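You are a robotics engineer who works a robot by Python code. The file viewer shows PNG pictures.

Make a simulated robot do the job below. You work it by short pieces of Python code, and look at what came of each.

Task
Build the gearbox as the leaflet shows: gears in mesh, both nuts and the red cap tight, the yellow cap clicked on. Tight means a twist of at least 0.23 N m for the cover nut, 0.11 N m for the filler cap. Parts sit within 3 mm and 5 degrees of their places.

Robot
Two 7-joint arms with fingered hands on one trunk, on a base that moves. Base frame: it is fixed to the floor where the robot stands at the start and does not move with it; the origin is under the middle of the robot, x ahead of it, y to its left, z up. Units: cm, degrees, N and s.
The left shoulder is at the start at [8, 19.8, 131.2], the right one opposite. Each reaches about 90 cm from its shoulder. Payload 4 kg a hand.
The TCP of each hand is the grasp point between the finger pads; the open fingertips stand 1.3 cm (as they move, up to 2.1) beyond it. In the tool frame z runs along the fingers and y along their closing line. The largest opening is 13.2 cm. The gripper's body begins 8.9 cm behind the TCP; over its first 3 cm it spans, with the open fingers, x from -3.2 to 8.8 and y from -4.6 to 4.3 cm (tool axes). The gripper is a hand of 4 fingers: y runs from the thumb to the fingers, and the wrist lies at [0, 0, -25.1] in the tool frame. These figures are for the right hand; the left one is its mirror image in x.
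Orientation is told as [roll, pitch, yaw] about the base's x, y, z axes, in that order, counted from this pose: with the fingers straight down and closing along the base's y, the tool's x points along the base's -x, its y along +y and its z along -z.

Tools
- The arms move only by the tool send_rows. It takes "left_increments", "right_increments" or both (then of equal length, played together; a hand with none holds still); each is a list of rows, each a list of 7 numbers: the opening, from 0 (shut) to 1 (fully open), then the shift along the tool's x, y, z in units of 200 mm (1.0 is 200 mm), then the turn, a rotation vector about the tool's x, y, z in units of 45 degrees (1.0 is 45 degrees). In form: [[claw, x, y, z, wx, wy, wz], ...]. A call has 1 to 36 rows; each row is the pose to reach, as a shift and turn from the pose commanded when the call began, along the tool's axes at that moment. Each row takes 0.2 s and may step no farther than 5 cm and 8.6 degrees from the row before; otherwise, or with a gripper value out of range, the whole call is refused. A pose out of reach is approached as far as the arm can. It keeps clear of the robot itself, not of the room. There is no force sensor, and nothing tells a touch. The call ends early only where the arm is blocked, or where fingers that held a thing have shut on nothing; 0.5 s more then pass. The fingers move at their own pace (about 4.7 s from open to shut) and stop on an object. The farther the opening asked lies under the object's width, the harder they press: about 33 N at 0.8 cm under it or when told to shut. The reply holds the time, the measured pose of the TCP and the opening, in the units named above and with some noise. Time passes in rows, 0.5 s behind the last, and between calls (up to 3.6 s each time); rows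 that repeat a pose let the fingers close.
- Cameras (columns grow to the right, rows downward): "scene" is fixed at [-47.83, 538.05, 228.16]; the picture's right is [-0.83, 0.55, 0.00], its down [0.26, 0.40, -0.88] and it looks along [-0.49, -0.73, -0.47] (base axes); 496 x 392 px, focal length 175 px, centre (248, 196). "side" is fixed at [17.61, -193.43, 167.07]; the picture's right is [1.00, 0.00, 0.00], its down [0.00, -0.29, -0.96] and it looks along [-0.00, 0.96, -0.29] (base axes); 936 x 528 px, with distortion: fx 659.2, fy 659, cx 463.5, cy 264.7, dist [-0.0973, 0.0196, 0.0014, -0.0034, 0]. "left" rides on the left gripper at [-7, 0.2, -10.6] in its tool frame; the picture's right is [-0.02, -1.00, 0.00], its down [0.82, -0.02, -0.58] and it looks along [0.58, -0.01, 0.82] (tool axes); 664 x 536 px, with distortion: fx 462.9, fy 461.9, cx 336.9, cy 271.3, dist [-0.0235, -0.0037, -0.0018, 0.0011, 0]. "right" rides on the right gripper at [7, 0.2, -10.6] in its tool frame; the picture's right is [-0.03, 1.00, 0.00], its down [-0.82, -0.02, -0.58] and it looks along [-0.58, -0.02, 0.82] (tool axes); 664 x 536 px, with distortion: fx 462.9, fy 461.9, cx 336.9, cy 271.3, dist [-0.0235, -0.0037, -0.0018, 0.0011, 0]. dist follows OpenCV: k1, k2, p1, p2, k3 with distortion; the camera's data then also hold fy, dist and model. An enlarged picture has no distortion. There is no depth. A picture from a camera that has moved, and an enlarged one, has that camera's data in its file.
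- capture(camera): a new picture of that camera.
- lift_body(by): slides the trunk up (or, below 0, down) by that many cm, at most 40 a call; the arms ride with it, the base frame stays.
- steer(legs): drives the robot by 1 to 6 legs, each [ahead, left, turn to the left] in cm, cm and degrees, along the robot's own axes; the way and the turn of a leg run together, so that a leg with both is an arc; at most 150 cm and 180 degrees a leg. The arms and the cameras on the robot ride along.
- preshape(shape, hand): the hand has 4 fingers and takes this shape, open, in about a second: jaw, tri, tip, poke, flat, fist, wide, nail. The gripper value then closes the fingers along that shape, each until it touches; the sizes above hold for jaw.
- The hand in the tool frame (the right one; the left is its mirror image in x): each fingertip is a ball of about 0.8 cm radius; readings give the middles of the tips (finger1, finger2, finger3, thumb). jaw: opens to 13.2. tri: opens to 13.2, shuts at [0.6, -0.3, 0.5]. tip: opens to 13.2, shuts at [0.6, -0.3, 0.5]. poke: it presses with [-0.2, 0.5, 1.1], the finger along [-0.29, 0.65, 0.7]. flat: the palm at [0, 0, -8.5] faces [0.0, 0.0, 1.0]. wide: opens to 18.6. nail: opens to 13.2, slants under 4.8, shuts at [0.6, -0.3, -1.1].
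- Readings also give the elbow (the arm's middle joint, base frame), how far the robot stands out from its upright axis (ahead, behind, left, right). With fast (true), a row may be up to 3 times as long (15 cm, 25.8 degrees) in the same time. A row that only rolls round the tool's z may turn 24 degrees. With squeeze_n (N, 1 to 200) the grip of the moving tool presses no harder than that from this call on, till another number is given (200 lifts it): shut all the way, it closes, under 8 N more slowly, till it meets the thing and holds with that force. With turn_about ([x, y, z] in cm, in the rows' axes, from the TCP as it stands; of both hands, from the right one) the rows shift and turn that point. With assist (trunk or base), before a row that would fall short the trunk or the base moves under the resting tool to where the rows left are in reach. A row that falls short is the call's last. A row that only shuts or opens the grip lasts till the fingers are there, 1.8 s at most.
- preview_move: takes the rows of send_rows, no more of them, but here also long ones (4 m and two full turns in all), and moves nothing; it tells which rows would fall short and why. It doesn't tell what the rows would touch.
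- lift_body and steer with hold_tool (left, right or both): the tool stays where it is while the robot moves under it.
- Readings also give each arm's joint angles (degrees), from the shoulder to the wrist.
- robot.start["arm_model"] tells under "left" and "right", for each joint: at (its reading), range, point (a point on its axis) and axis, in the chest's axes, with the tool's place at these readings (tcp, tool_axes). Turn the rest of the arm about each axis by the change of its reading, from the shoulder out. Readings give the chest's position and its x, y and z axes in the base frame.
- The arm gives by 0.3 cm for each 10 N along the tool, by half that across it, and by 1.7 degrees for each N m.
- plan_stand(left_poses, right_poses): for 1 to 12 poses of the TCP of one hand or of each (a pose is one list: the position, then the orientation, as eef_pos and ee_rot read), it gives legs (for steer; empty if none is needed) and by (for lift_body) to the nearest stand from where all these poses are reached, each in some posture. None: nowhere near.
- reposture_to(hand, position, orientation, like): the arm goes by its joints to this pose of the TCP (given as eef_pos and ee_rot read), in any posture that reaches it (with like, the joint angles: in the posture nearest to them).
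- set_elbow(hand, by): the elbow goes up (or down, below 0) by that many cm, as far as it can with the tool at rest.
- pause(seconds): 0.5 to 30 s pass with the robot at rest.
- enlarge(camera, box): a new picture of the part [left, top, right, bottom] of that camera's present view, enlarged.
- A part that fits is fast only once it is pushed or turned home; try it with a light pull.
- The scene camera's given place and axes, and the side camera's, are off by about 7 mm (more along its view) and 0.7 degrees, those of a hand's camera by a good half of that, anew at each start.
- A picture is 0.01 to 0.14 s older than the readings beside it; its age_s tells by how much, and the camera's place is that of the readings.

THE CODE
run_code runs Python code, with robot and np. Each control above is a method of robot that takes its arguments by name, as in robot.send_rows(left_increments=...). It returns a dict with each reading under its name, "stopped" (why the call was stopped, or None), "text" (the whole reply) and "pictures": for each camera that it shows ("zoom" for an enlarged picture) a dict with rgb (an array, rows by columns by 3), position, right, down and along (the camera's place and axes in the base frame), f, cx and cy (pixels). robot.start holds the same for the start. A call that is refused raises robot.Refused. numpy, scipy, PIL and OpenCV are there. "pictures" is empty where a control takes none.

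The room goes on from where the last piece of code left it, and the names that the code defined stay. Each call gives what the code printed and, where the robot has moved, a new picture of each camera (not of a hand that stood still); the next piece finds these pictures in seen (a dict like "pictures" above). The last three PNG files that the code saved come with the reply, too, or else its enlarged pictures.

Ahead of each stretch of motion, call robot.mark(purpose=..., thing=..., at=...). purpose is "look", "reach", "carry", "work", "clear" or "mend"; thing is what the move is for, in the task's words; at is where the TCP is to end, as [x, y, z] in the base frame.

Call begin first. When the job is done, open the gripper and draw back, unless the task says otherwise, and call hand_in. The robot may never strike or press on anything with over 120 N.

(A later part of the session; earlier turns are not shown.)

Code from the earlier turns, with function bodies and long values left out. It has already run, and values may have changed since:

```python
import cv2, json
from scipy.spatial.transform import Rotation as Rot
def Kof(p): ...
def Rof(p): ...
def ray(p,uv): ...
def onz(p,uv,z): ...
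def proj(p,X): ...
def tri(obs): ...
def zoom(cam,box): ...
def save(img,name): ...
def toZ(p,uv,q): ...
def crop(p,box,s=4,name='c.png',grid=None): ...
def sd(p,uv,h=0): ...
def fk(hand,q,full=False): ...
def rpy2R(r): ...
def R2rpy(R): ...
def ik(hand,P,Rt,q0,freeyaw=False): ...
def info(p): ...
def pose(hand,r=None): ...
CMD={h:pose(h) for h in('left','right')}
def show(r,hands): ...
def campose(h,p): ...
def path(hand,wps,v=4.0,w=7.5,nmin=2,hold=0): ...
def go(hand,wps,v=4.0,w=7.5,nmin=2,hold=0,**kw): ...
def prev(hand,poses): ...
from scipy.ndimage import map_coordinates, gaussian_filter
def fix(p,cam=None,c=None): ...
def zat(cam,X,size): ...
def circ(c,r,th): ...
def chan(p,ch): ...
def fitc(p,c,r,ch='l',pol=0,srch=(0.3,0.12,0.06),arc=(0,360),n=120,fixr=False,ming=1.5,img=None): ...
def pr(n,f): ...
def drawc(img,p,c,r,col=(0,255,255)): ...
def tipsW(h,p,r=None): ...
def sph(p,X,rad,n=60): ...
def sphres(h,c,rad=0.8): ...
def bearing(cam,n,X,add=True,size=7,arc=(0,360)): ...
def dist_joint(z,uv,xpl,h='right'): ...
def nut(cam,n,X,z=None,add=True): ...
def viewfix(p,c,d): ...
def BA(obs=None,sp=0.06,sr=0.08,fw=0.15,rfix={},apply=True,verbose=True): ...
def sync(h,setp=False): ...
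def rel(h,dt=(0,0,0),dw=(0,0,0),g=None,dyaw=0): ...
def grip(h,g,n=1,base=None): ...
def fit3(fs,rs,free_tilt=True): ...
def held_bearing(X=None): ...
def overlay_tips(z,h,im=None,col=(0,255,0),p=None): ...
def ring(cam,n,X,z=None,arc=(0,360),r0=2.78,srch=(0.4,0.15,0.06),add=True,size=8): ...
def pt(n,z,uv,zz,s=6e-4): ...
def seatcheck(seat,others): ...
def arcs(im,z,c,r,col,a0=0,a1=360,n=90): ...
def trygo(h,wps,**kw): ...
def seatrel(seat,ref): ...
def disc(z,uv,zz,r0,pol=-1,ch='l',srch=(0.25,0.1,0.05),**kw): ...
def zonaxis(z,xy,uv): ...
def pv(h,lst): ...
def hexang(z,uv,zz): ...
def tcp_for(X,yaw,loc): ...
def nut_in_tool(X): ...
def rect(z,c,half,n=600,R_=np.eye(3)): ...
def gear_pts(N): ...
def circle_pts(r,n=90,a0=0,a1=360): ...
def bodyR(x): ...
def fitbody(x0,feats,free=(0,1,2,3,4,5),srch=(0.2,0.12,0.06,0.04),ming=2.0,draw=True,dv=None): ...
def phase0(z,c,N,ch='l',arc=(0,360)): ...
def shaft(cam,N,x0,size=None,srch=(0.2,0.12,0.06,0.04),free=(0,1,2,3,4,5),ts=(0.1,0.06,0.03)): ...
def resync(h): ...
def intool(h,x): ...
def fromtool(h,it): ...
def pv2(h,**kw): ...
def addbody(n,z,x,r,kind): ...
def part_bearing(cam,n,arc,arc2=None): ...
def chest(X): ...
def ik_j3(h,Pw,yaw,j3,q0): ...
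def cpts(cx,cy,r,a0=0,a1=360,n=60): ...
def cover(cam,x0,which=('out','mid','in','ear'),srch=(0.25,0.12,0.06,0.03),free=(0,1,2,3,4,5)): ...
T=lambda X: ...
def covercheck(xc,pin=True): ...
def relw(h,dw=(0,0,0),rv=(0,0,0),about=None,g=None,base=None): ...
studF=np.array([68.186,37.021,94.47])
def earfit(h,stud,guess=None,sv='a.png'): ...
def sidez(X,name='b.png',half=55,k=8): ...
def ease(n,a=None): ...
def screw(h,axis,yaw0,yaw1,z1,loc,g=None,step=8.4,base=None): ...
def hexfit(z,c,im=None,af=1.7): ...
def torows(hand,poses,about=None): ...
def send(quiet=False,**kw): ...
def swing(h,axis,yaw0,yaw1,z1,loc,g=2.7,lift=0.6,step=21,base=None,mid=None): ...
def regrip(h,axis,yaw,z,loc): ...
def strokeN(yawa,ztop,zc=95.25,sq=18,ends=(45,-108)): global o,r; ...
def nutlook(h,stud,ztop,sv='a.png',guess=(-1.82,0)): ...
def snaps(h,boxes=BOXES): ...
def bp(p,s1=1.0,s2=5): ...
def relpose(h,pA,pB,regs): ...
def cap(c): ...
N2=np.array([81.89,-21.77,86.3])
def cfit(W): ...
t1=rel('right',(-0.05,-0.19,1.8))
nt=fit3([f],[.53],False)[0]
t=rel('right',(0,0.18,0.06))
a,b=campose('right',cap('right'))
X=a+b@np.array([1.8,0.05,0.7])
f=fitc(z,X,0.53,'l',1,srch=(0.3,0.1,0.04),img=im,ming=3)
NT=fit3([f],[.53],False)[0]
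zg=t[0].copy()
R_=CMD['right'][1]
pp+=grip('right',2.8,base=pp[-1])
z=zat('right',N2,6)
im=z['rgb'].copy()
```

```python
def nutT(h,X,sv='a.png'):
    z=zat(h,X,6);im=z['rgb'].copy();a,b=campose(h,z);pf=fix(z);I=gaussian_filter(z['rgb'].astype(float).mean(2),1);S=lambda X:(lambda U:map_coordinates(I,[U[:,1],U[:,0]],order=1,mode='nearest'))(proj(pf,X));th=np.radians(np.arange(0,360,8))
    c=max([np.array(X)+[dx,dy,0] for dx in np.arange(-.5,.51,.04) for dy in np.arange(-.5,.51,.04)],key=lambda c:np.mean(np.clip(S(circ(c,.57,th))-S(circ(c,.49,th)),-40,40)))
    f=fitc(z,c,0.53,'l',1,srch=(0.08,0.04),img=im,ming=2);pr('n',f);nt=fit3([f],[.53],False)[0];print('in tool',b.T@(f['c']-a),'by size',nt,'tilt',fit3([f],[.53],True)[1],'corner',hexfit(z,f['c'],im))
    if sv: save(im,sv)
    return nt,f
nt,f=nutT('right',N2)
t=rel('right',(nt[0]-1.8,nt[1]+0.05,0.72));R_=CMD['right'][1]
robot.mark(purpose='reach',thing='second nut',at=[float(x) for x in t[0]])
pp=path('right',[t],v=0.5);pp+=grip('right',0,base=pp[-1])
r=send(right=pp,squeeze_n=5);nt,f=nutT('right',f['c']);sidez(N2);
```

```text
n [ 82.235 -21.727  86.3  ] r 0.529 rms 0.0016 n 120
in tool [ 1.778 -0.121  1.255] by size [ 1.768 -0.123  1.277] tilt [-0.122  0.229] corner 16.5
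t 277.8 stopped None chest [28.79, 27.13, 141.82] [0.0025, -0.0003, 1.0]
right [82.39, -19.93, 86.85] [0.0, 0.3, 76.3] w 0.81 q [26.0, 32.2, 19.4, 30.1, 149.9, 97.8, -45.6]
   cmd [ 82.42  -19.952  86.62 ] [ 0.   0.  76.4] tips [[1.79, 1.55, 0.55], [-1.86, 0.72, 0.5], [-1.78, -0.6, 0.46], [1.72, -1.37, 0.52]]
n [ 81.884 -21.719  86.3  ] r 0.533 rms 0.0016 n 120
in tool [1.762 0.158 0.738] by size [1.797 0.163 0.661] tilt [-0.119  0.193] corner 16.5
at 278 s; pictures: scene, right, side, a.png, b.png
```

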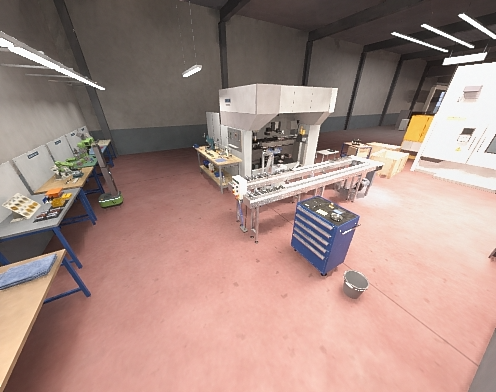

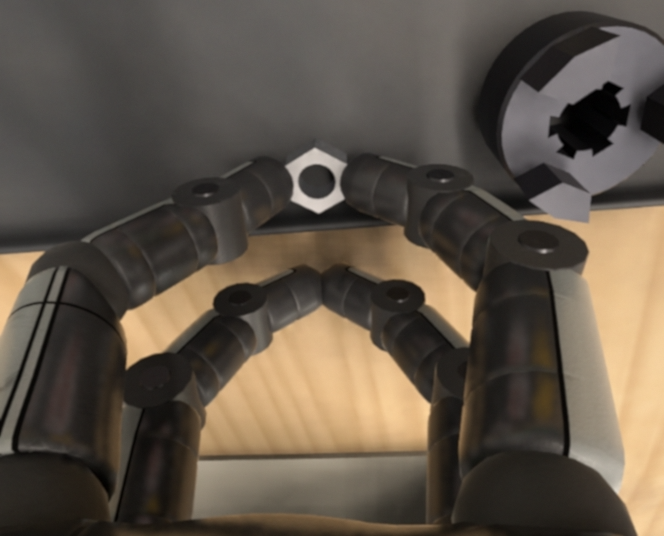

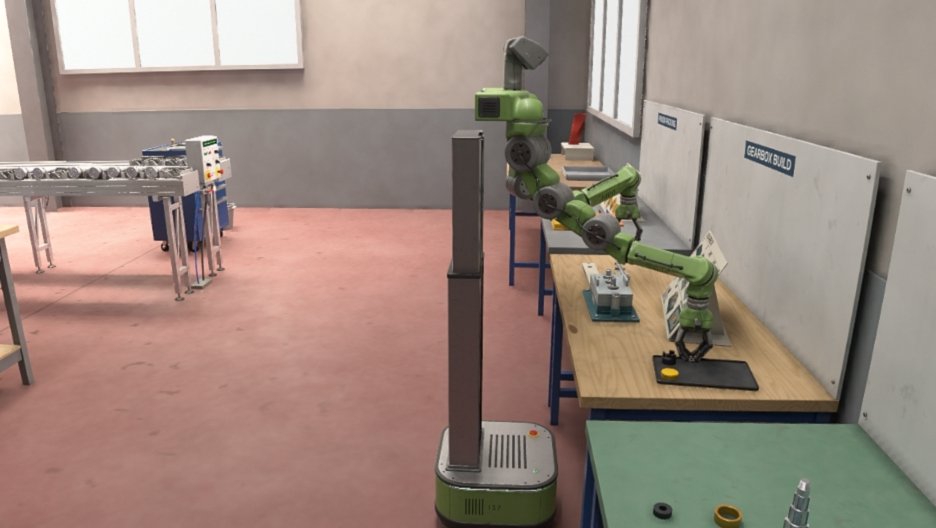

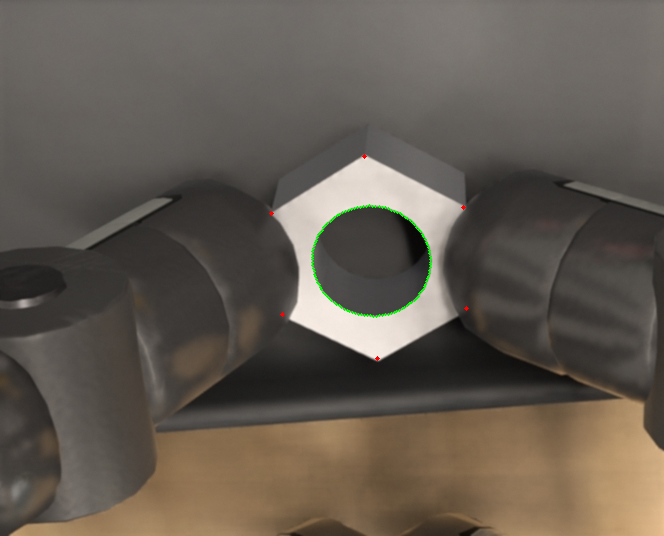

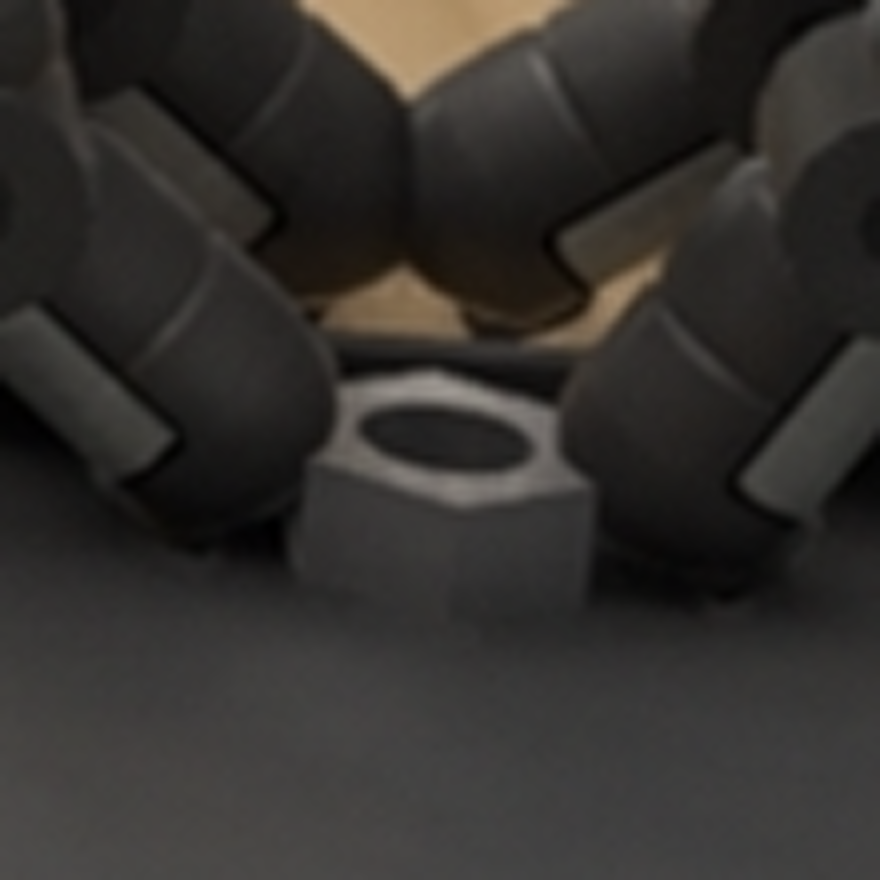

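```python
p0=CMD['right'][0];robot.mark(purpose='carry',thing='second nut',at=[66.6,36.2,95.7])
r=send(right=[(p0+[0,0,d],R_,0.) for d in(0.4,1.1,1.9,2.7,3.5)],squeeze_n=5)
a,b=campose('right',cap('right'));nt2,f=nutT('right',a+b@nt);sidez(a+b@nt)
if np.linalg.norm(nt2-nt)<0.15 and np.abs(fit3([f],[.53],True)[1]).max()<4:
    NT=nt2;tg=tcp_for(studF+[0,-0.25,0.8+1.5],203,NT);print(tg)
    r=trygo('right',[((81.5,-18.5,92.5),80,0),((76,-5,99),110,0),((74,22,100.5),160,0),((69.5,37,100),195,0),(tg,203,0)],v=4.0)
    a,b=campose('right',cap('right'));nt2,f=nutT('right',a+b@NT);sidez(a+b@NT)
```

```text
t 279.3 stopped None chest [28.81, 27.11, 141.82] [0.0026, -0.0004, 1.0]
right [82.34, -19.93, 90.18] [-0.2, 0.2, 76.2] w 0.76 q [26.0, 27.6, 27.1, 33.4, 146.1, 106.3, -49.5]
   cmd [ 82.42  -19.952  90.12 ] [ 0.   0.  76.4] tips [[1.79, 1.55, 0.55], [-1.86, 0.72, 0.5], [-1.78, -0.6, 0.46], [1.72, -1.37, 0.52]]
n [ 81.803 -21.663  89.713] r 0.528 rms 0.0015 n 120
in tool [1.818 0.174 0.661] by size [1.806 0.172 0.69 ] tilt [-0.127  0.092] corner 16.5
[66.457 36.224 97.46 ]
19 rows every row is in reach
right fingertips at the last pose, as now bent (base frame): [[68.7, 35.5, 96.7], [65.0, 34.9, 96.7], [64.6, 36.0, 96.7], [67.6, 38.2, 96.7]]
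t 284.0 stopped None chest [28.8, 27.4, 142.04] [0.0019, 0.0009, 1.0]
right [66.37, 36.08, 97.29] [0.3, -0.2, -157.0] w 0.75 q [-47.1, -13.4, 69.3, 47.0, 133.3, 129.3, -116.0]
   cmd [66.457 36.224 97.46 ] [   0.    0. -157.] tips [[1.79, 1.55, 0.55], [-1.86, 0.72, 0.5], [-1.78, -0.6, 0.46], [1.72, -1.37, 0.52]]
n [68.468 37.047 96.721] r 0.534 rms 0.0134 n 43
in tool [2.189 0.18  0.687] by size [2.233 0.191 0.582] tilt [2.502 4.882] corner 14.5
at 284 s; pictures: scene, right, side, a.png, b.png
```

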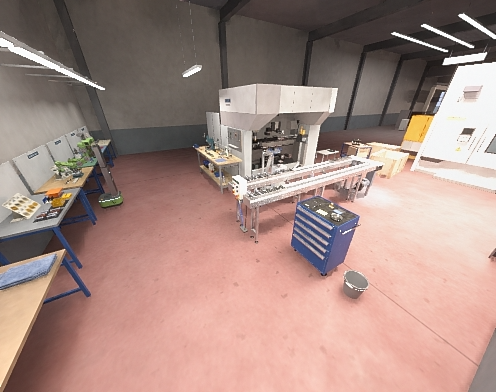

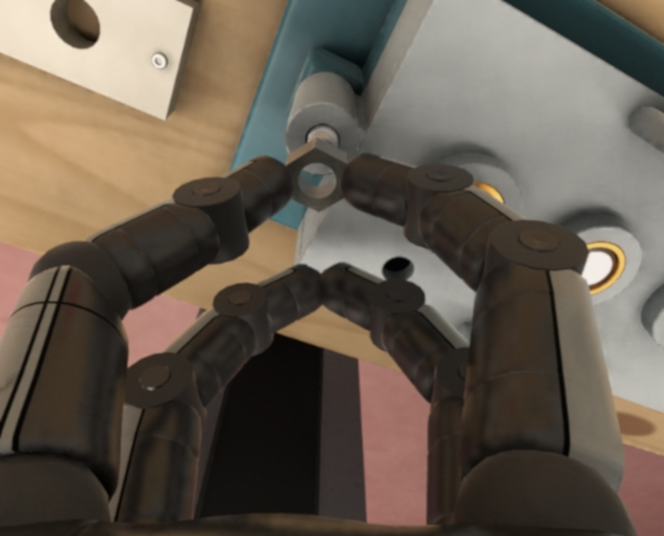

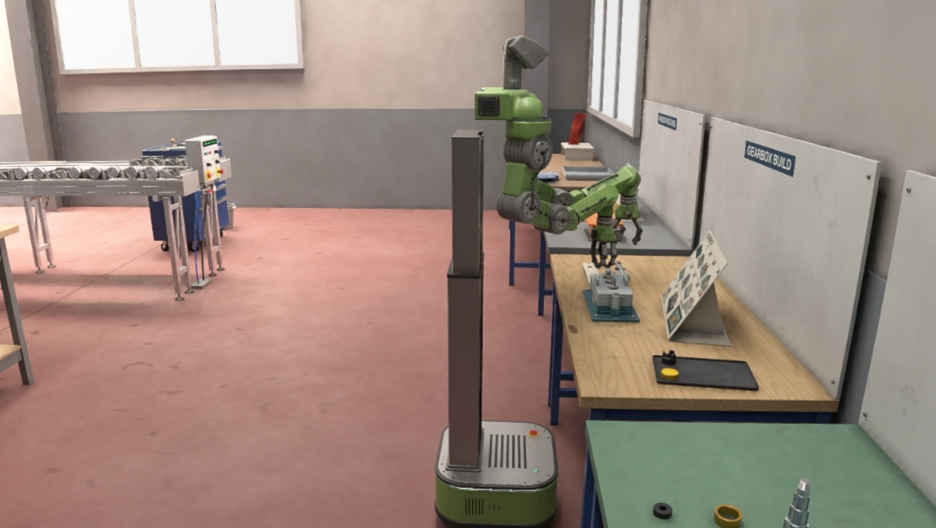

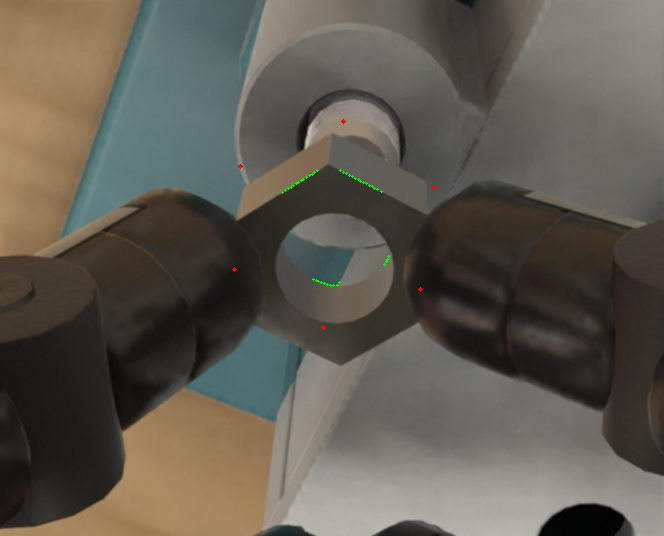

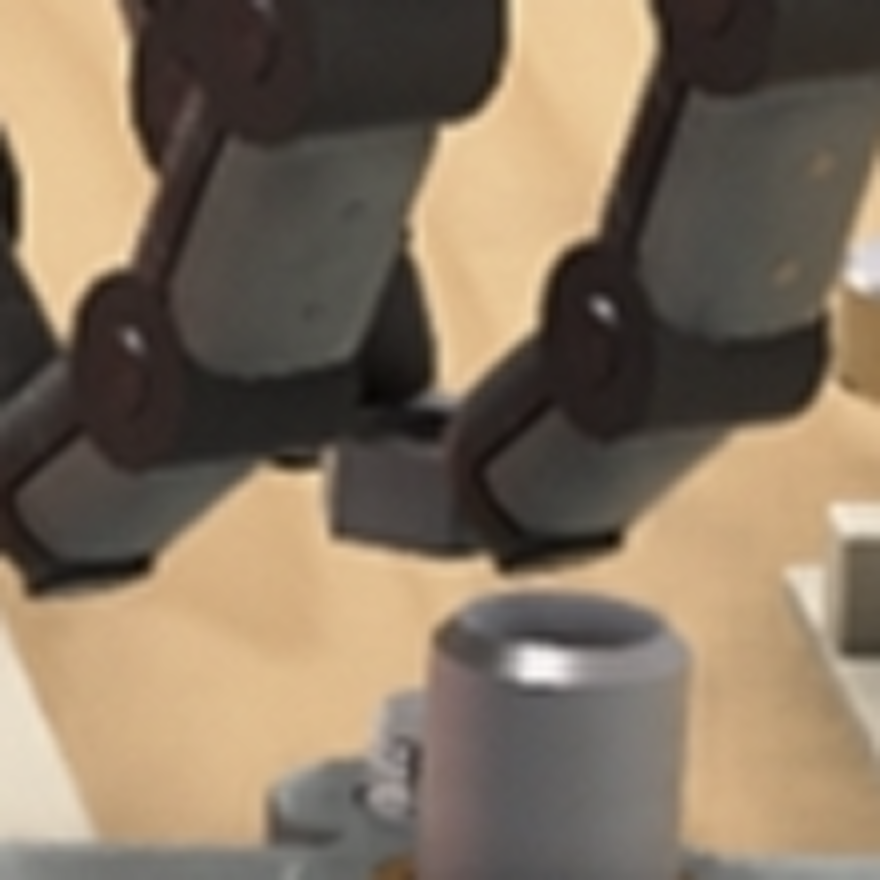

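```python
def align(h,stud,sv='a.png',init=None):
    z=zat(h,stud+[0,0,0.6],6);im=z['rgb'].copy();a,b=campose(h,z);cd=np.degrees(np.arctan2(*(np.array(z['position'])-stud)[[1,0]]))
    fn=fitc(z,a+b@NT,0.53,'l',0,srch=(0.06,0.04),img=im,ming=2);pr('nut',fn);print('  ',b.T@(fn['c']-a),fit3([fn],[.53],True))
    pf=fix(z);I=gaussian_filter(z['rgb'].astype(float).mean(2),1);S=lambda X:(lambda U:map_coordinates(I,[U[:,1],U[:,0]],order=1,mode='nearest'))(proj(pf,X));th=np.radians(cd+np.arange(-70,71,5))
    c=max([np.array([stud[0]+dx,stud[1]+dy,93.7]) for dx in np.arange(-.45,.46,.025) for dy in np.arange(-.45,.46,.025)],key=lambda c:np.mean(np.clip(S(circ(c,.605,th))-S(circ(c,.555,th)),-40,40))+np.mean(np.clip(np.abs(S(circ(c,1.26,th))-S(circ(c,1.2,th))),0,20)))
    fh=fitc(z,c,0.578,'l',1,srch=(0.05,0.03),img=im,ming=2,arc=(cd-80,cd+80));pr('hole',fh);print('  ',b.T@(fh['c']-a))
    fe=fitc(z,c,1.23,'l',0,srch=(0.06,0.04),img=im,ming=1.5,arc=(cd-85,cd+85));pr('ear',fe);print('  ',b.T@(fe['c']-a))
    save(cv2.resize(im,None,fx=1.5,fy=1.5),sv);return z,a,b,fh,fe,fn
z,a,b,fh,fe,fn=align('right',studF)
for uv in((305,145),(399,145)): print(b.T@(np.ravel(onz(fix(z),uv,93.9))-a))
print(a,CMD['right'][0])
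```

```text
nut [68.113 36.906 96.721] r 0.537 rms 0.0023 n 119
   [1.808 0.172 0.69 ] (array([1.869, 0.18 , 0.555]), array([-0.165,  0.454]), np.float64(0.001899268037445443))
hole [68.21  36.864 93.7  ] r 0.585 rms 0.0011 n 120
   [1.898 0.236 3.71 ]
ear [68.268 36.854 93.7  ] r 1.205 rms 0.0057 n 82
   [1.948 0.268 3.71 ]
[ 2.721 -0.18   3.504]
[2.692 0.706 3.508]
[66.384 36.364 97.421] [66.457 36.224 97.46 ]
at 284 s; pictures: a.png
```

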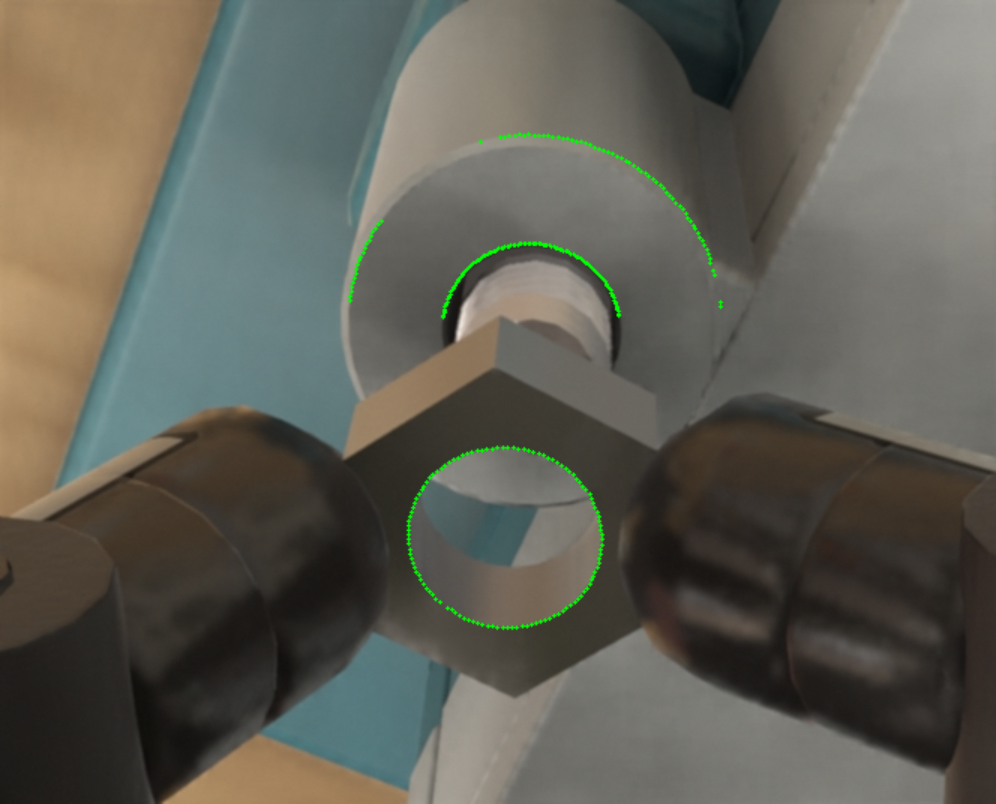

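```python
t=rel('right',(0.07,0.09,1.2));r=go('right',[t],v=0.5,nmin=3)
z,a,b,fh,fe,fn=align('right',studF);sidez(studF+[0,0,1]);
```

```text
t 285.1 stopped None chest [28.81, 27.42, 142.04] [0.002, 0.001, 1.0]
right [66.48, 36.13, 96.1] [0.3, -0.2, -157.1] w 0.75 q [-46.8, -12.6, 66.9, 47.1, 134.8, 127.0, -114.8]
   cmd [66.556 36.168 96.26 ] [   0.    0. -157.] tips [[1.79, 1.55, 0.55], [-1.86, 0.72, 0.5], [-1.78, -0.6, 0.46], [1.72, -1.37, 0.52]]
nut [68.275 36.596 95.498] r 0.537 rms 0.0024 n 103
   [1.806 0.172 0.69 ] (array([1.857, 0.179, 0.579]), array([-0.349,  0.597]), np.float64(0.001673456488569164))
hole [68.198 36.808 93.7  ] r 0.586 rms 0.0019 n 58
   [ 1.831 -0.061  2.486]
ear [68.193 36.807 93.7  ] r 1.201 rms 0.0014 n 116
   [ 1.826 -0.062  2.486]
at 285 s; pictures: scene, right, side, a.png, b.png
```

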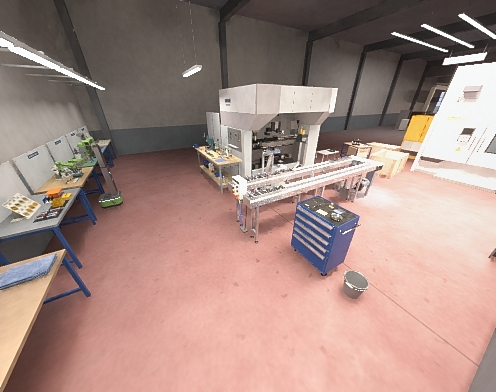

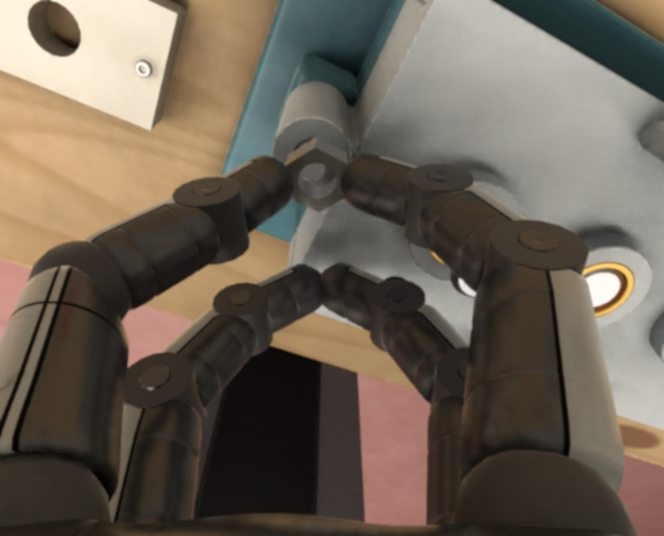

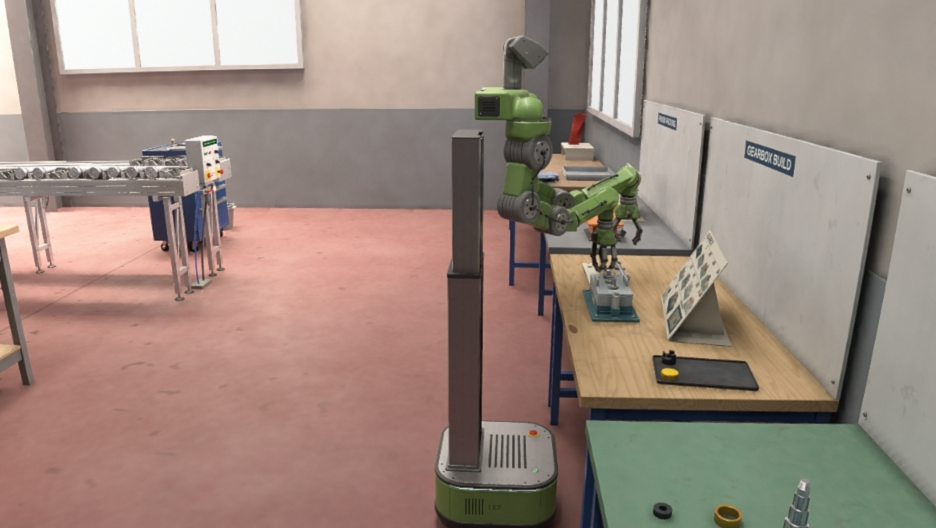

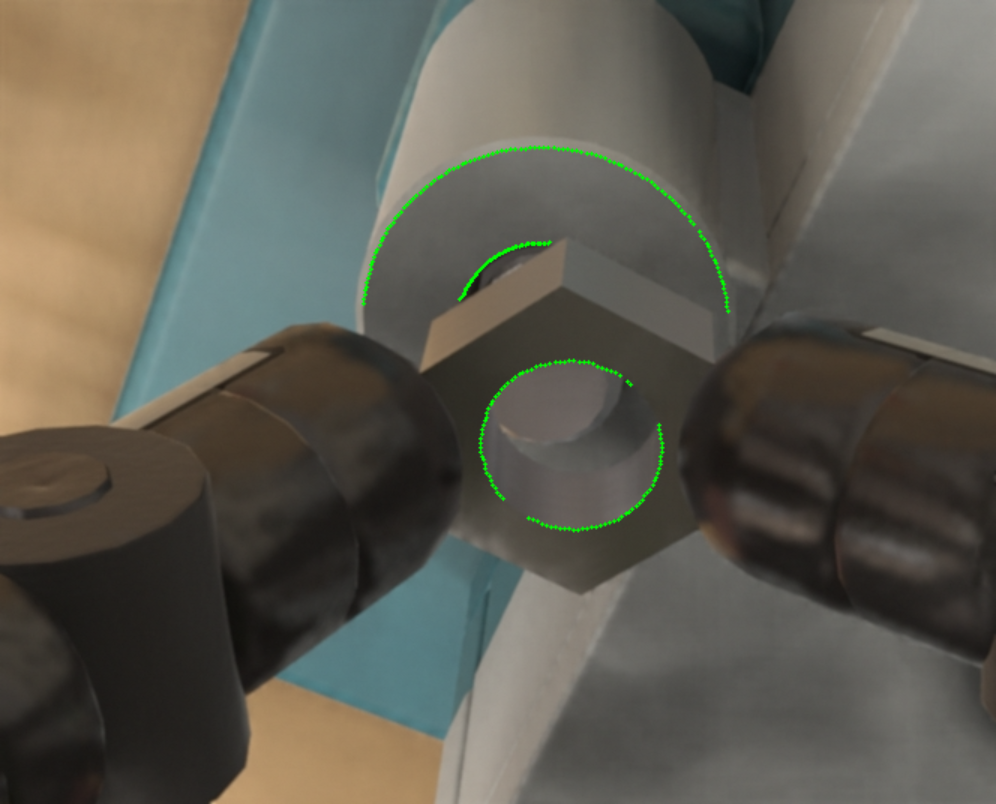

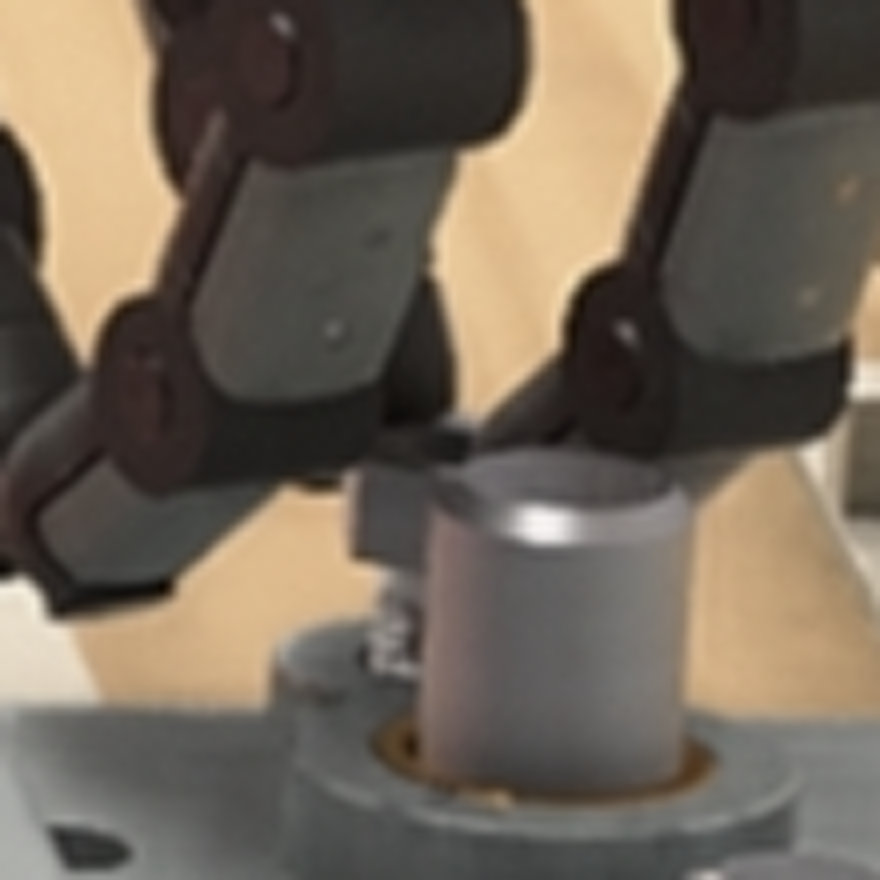

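```python
t1=rel('right',(0.0,-0.14,0.12));t=rel('right',(0.0,-0.15,0.55));r=go('right',[t1,t],v=0.25,nmin=3)
z,a,b,fh,fe,fn=align('right',studF);sidez(studF+[0,0,1]);
```

```text
t 286.2 stopped None chest [28.75, 27.39, 142.05] [0.0015, 0.0008, 1.0]
right [66.59, 36.45, 95.73] [0.1, 0.0, -157.1] w 0.73 q [-47.1, -12.2, 66.1, 47.2, 135.3, 126.1, -114.1]
   cmd [66.498 36.306 95.71 ] [   0.    0. -157.] tips [[1.77, 1.54, 0.44], [-1.86, 0.72, 0.5], [-1.78, -0.6, 0.46], [1.77, -1.21, 0.54]]
nut [68.327 36.857 95.135] r 0.526 rms 0.0041 n 87
   [1.767 0.209 0.69 ] (array([1.753, 0.207, 0.72 ]), array([0.794, 0.596]), np.float64(0.00384331132093848))
hole [67.978 36.786 93.7  ] r 0.683 rms 0.0089 n 53
   [1.42  0.132 2.125]
ear [68.318 36.877 93.7  ] r 1.189 rms 0.0011 n 84
   [1.768 0.18  2.125]
at 286 s; pictures: scene, side, a.png, b.png
```

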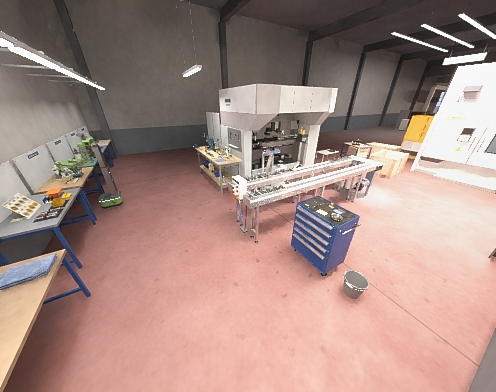

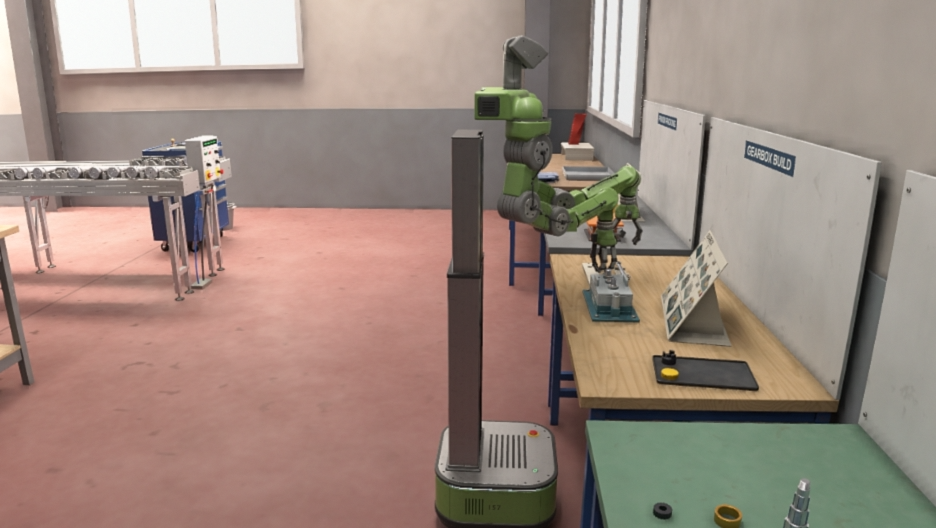

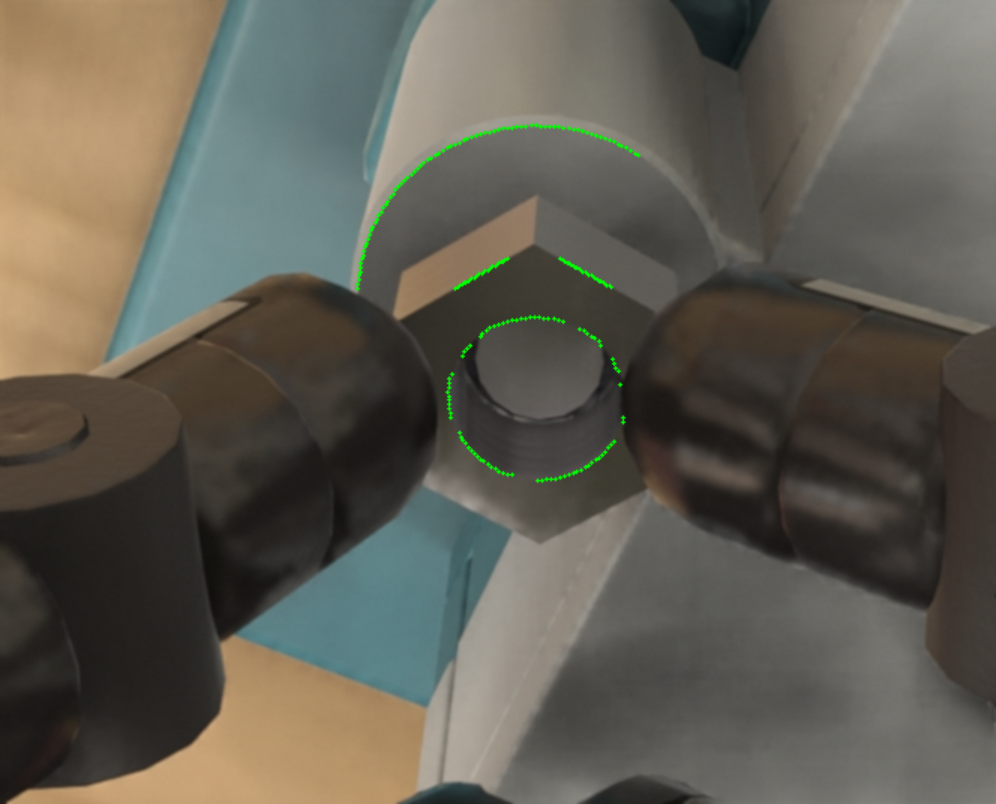

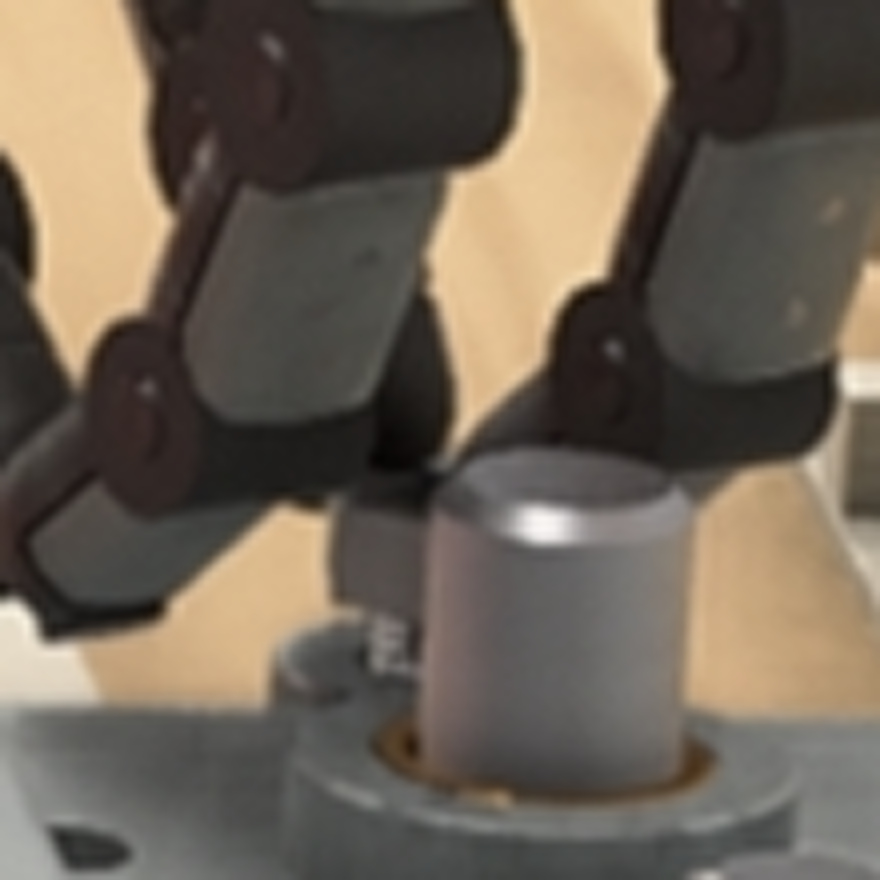

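```python
def nutlook(h,stud,ztop,sv='a.png',guess=(1.8,0.05)):
    z=zat(h,stud+[0,0,0.3],6);im=z['rgb'].copy();a,b=campose(h,z);cd=np.degrees(np.arctan2(*(np.array(z['position'])-stud)[[1,0]]))
    pf=fix(z);I=gaussian_filter(z['rgb'].astype(float),(1,1,0));S=lambda X:(lambda U:np.stack([map_coordinates(I[...,j],[U[:,1],U[:,0]],order=1,mode='nearest') for j in range(3)],1))(proj(pf,X))
    D=lambda c,r0,r1,th,m:np.mean(np.minimum(np.linalg.norm(S(circ(c,r0,th))-S(circ(c,r1,th)),axis=1),m))
    th=np.radians(np.r_[np.arange(cd-60,cd+61,6),np.arange(cd+120,cd+241,6)]);th2=np.radians(np.arange(cd-55,cd+56,5));best=(-1e9,None)
    for dx in np.arange(-.36,.37,.03):
        for dy in np.arange(-.45,.46,.03):
            c=a+b@np.array([guess[0]+dx,guess[1]+dy,0]);c[2]=ztop;s=D(c,.56,.5,th,25)+0.4*D(np.r_[c[:2],93.7],1.17,1.28,th2,25)
            if s>best[0]: best=(s,c)
    fn=fitc(z,best[1],0.53,'l',0,srch=(0.05,0.03),img=im,ming=1.2,arc=[(cd-65,cd+65),(cd+130,cd+230)],fixr=True);c=fn['c'];ang=hexfit(z,c,im);yaw=R2rpy(b)[2]
    ds=np.arange(-0.12,0.75,0.005);th=np.radians(cd+180+np.linspace(-30,30,21))
    d=ds[np.argmax([np.mean(S(circ(c-[0,0,d],.385,th))-S(circ(c-[0,0,d],.415,th))) for d in ds])];arcs(im,z,c-[0,0,d],0.4,(255,255,0),cd+150,cd+210,8)
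    lag=(ang-yaw+30)%60-30
    print('nut',c,'in tool',b.T@(c-a),'corner %.1f yaw %.2f lag %.1f'%(ang,yaw,lag),'stud depth %.3f'%d,'cmd-axis',(CMD[h][0]+c-a)[:2])
    if sv: save(cv2.resize(im,None,fx=1.3,fy=1.3),sv)
    return dict(c=c,t=b.T@(c-a),ang=ang,yaw=yaw,lag=lag,d=d,ax=(CMD[h][0]+c-a)[:2],z=z,im=im)
LF=np.array([1.8,0.08,0]);AF=np.array([68.21,36.87])
p1=screw('right',AF,203,-20,95.55,LF,g=0);q=prev('right',p1)
if 'every row is in reach' in q['text']:
    robot.mark(purpose='work',thing='second nut',at=[float(x) for x in p1[-1][0]])
    r=send(right=p1,squeeze_n=8);o=nutlook('right',studF,94.97);sidez(studF+[0,0,1]);
```

```text
29 rows every row is in reach
right fingertips at the last pose, as now bent (base frame): [[68.7, 38.2, 94.9], [71.8, 36.2, 94.8], [71.4, 35.1, 94.8], [67.7, 35.7, 94.8]]
t 292.4 stopped None chest [28.76, 27.34, 141.94] [0.0014, 0.0005, 1.0]
right [69.91, 36.25, 95.56] [-0.1, 0.2, -19.7] w 0.74 q [-43.9, 7.4, 30.0, 71.7, 125.7, 140.5, 95.5]
   cmd [69.874 36.179 95.55 ] [  0.   0. -20.] tips [[1.77, 1.54, 0.44], [-1.86, 0.72, 0.5], [-1.78, -0.6, 0.46], [1.75, -1.29, 0.45]]
nut [68.358 36.816 94.97 ] in tool [1.788 0.14  0.683] corner 44.5 yaw -19.54 lag 4.0 stud depth 0.495 cmd-axis [68.236 36.909]
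at 292 s; pictures: scene, right, side, a.png, b.png
```

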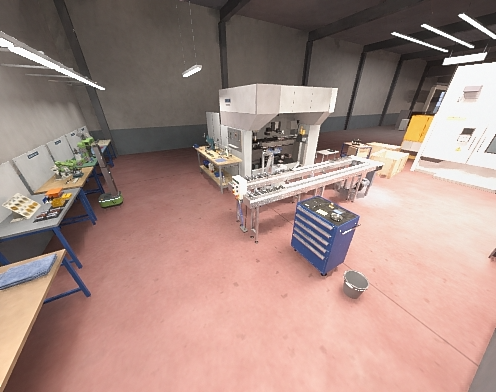

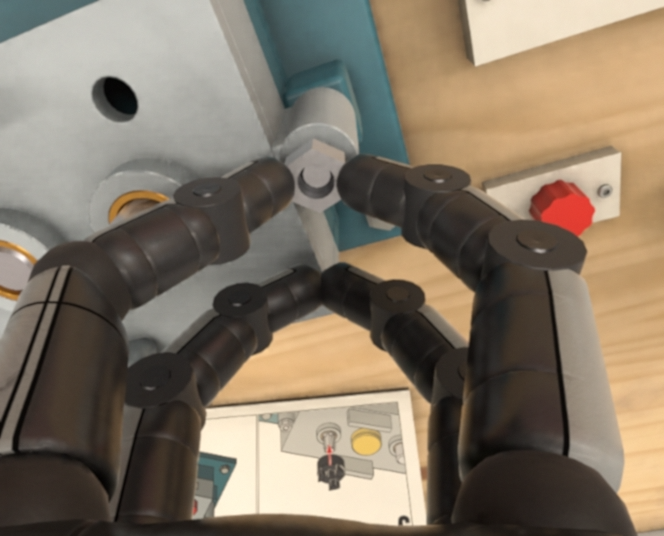

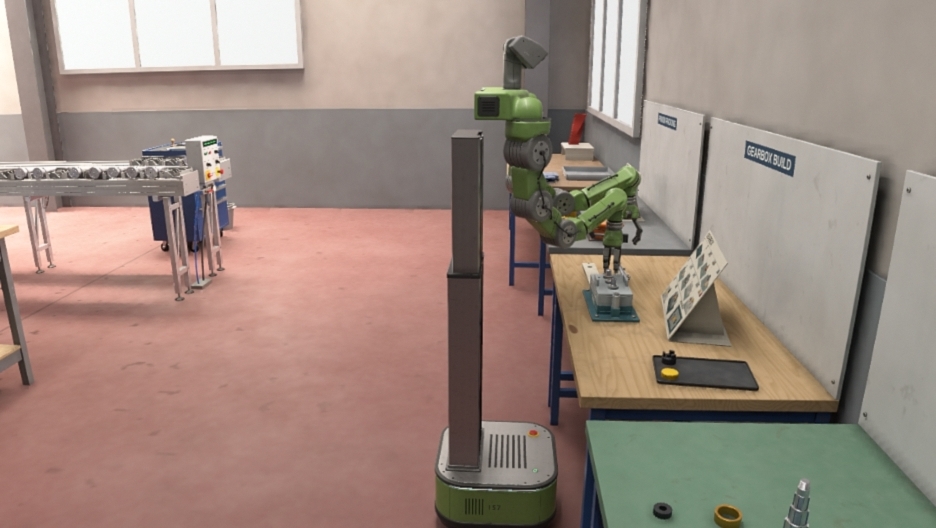

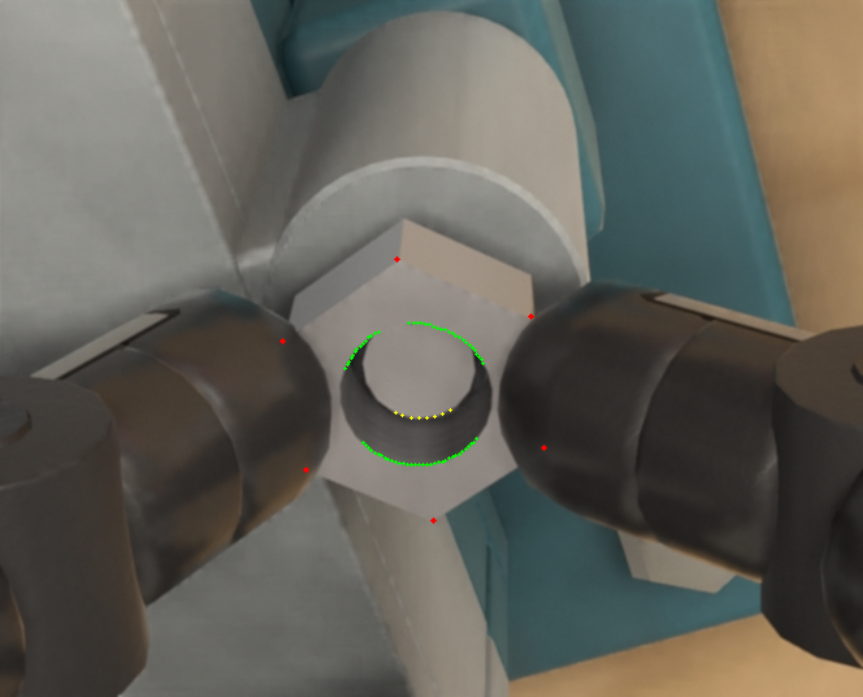

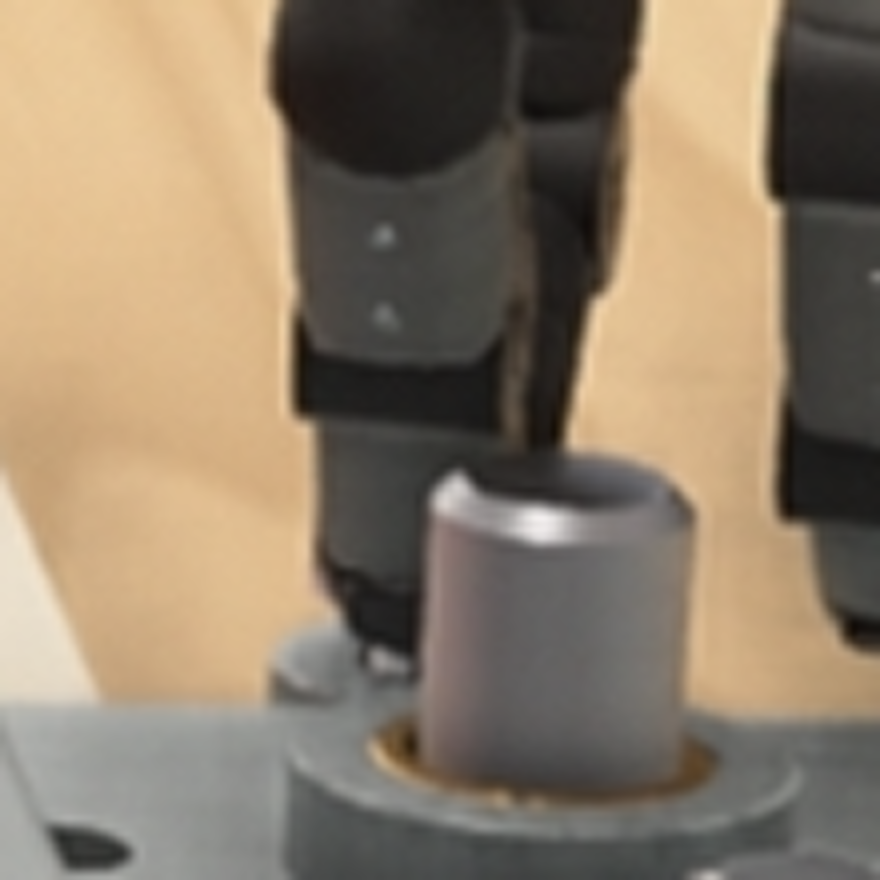

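```python
def fingerpts(g):
    yt=0.8+g/2;C=np.vstack([np.linspace([yt,0.5],[yt+1.55,-0.95],6),np.linspace([yt+1.55,-0.95],[yt+2.55,-4.2],8)])
    return np.array([[x,s*c[0],c[1]] for x in(-1.8,1.8) for s in(-1,1) for c in C])
def clearance(poses,obs,start=None):
    seq=([start] if start else [])+list(poses);out={k:9 for k in obs}
    for A,B in zip(seq,seq[1:]):
        dv=Rot.from_matrix(A[1].T@B[1]).as_rotvec()
        for u in np.linspace(0,1,5):
            W=A[0]*(1-u)+B[0]*u+fingerpts(13.2*(A[2]*(1-u)+B[2]*u))@(A[1]@Rot.from_rotvec(dv*u).as_matrix()).T
            for k,(c,rr,zt) in obs.items():
                dr=np.linalg.norm(W[:,:2]-c,axis=1)-rr;dz=W[:,2]-zt;d=np.where((dr<0)&(dz<0),np.maximum(dr,dz),np.hypot(np.maximum(dr,0),np.maximum(dz,0)))-0.82;out[k]=min(out[k],round(d.min(),2))
    return out
UP=np.array([np.cos(np.radians(86.7)),np.sin(np.radians(86.7))])
def swingF(yaw0,yaw1,z1,g=2.45):
    p0,R0_=CMD['right'];R=lambda y:rpy2R([0,0,y]);G=g/13.2;pm=np.r_[AF+1.0*UP,z1+1.3]
    f=lambda y,z:np.r_[AF+0.12*UP,z]-R(y)@LF
    mix=lambda p,k,kz:np.r_[p[:2]*(1-k)+pm[:2]*k,p[2]*(1-kz)+pm[2]*kz]
    out=[(p0,R0_,G)]+[(mix(f(yaw0+d,p0[2]),k,kz),R(yaw0+d),G) for d,k,kz in((1.5,.08,.35),(7,.55,.85),(15.4,1,1))]
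    ya,yb=yaw0+15.4,yaw1-15.4;n=int(np.ceil((yb-ya)/22+0.6));w=np.ones(n);w[[0,-1]]=0.7
    out+=[(pm,R(y),G) for y in ya+(yb-ya)*np.cumsum(w)/w.sum()]
    return out+[(mix(f(yaw1-d,z1),k,kz),R(yaw1-d),G) for d,k,kz in((7,.55,.85),(1.5,.08,.35),(0,0,0))]
OB={'shaft':(AF-5.5*UP,0.95,96.9),'boss':(AF-5.5*UP,1.83,94.85),'nut':(AF,0.92,95.05)}
p2=swingF(-20,164.5,95.45);print(len(p2),clearance(p2,OB))
def strokeF(ztop,yend=-20,sq=8,yawa=None,sv='a.png'):
    global o,r
    zc=max(ztop+0.52,95.2);y0=R2rpy(CMD['right'][1])[2];yawa=yawa or 163+np.clip((o['ang']-163+30)%60-30,-8,3)
    p2=swingF(y0,yawa,zc);robot.mark(purpose='work',thing='second nut',at=[float(x) for x in p2[-1][0]])
    p0=grip('right',0,base=p2[-1]);zt=ztop-(yawa-yend-4)/2400;p1=screw('right',AF,yawa,yend,max(zt+0.52,95.2),LF,g=0,base=p0[-1])
    if len(p2+p0+p1)<=36 and not LOOK: r=send(right=p2+p0+p1,squeeze_n=sq)
    else:
        r=send(right=p2,quiet=True)
        if LOOK: nutlook('right',studF,ztop,'c.png')
        if r['stopped']: return
        robot.mark(purpose='work',thing='second nut',at=[float(x) for x in p1[-1][0]]);r=send(right=p0+p1,squeeze_n=sq)
    o=nutlook('right',studF,zt,sv);return zt
LOOK=True
if min(clearance(p2,OB).values())>0.05: zt=strokeF(94.96)
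```

```text
15 {'shaft': np.float64(0.39), 'boss': np.float64(0.58), 'nut': np.float64(0.07)}
nut [68.113 36.931 94.96 ] in tool [1.764 0.237 0.503] corner 43.5 yaw 164.65 lag -1.2 stud depth 0.500 cmd-axis [68.142 36.849]
t 303.5 stopped None chest [28.77, 27.3, 142.08] [0.0023, 0.0007, 1.0]
right [69.81, 36.12, 95.23] [-0.1, -0.1, -19.9] w 0.82 q [-44.0, 6.6, 30.9, 70.9, 126.6, 139.0, 97.0]
   cmd [69.874 36.179 95.405] [  0.   0. -20.] tips [[1.73, 1.67, 0.42], [-1.83, 0.46, 0.41], [-1.81, -0.57, 0.41], [1.8, -1.21, 0.51]]
nut [68.328 37.014 94.885] in tool [1.784 0.181 0.306] corner 43.5 yaw -19.76 lag 3.3 stud depth 0.425 cmd-axis [68.257 36.952]
at 303 s; pictures: scene, right, side, c.png, a.png
```

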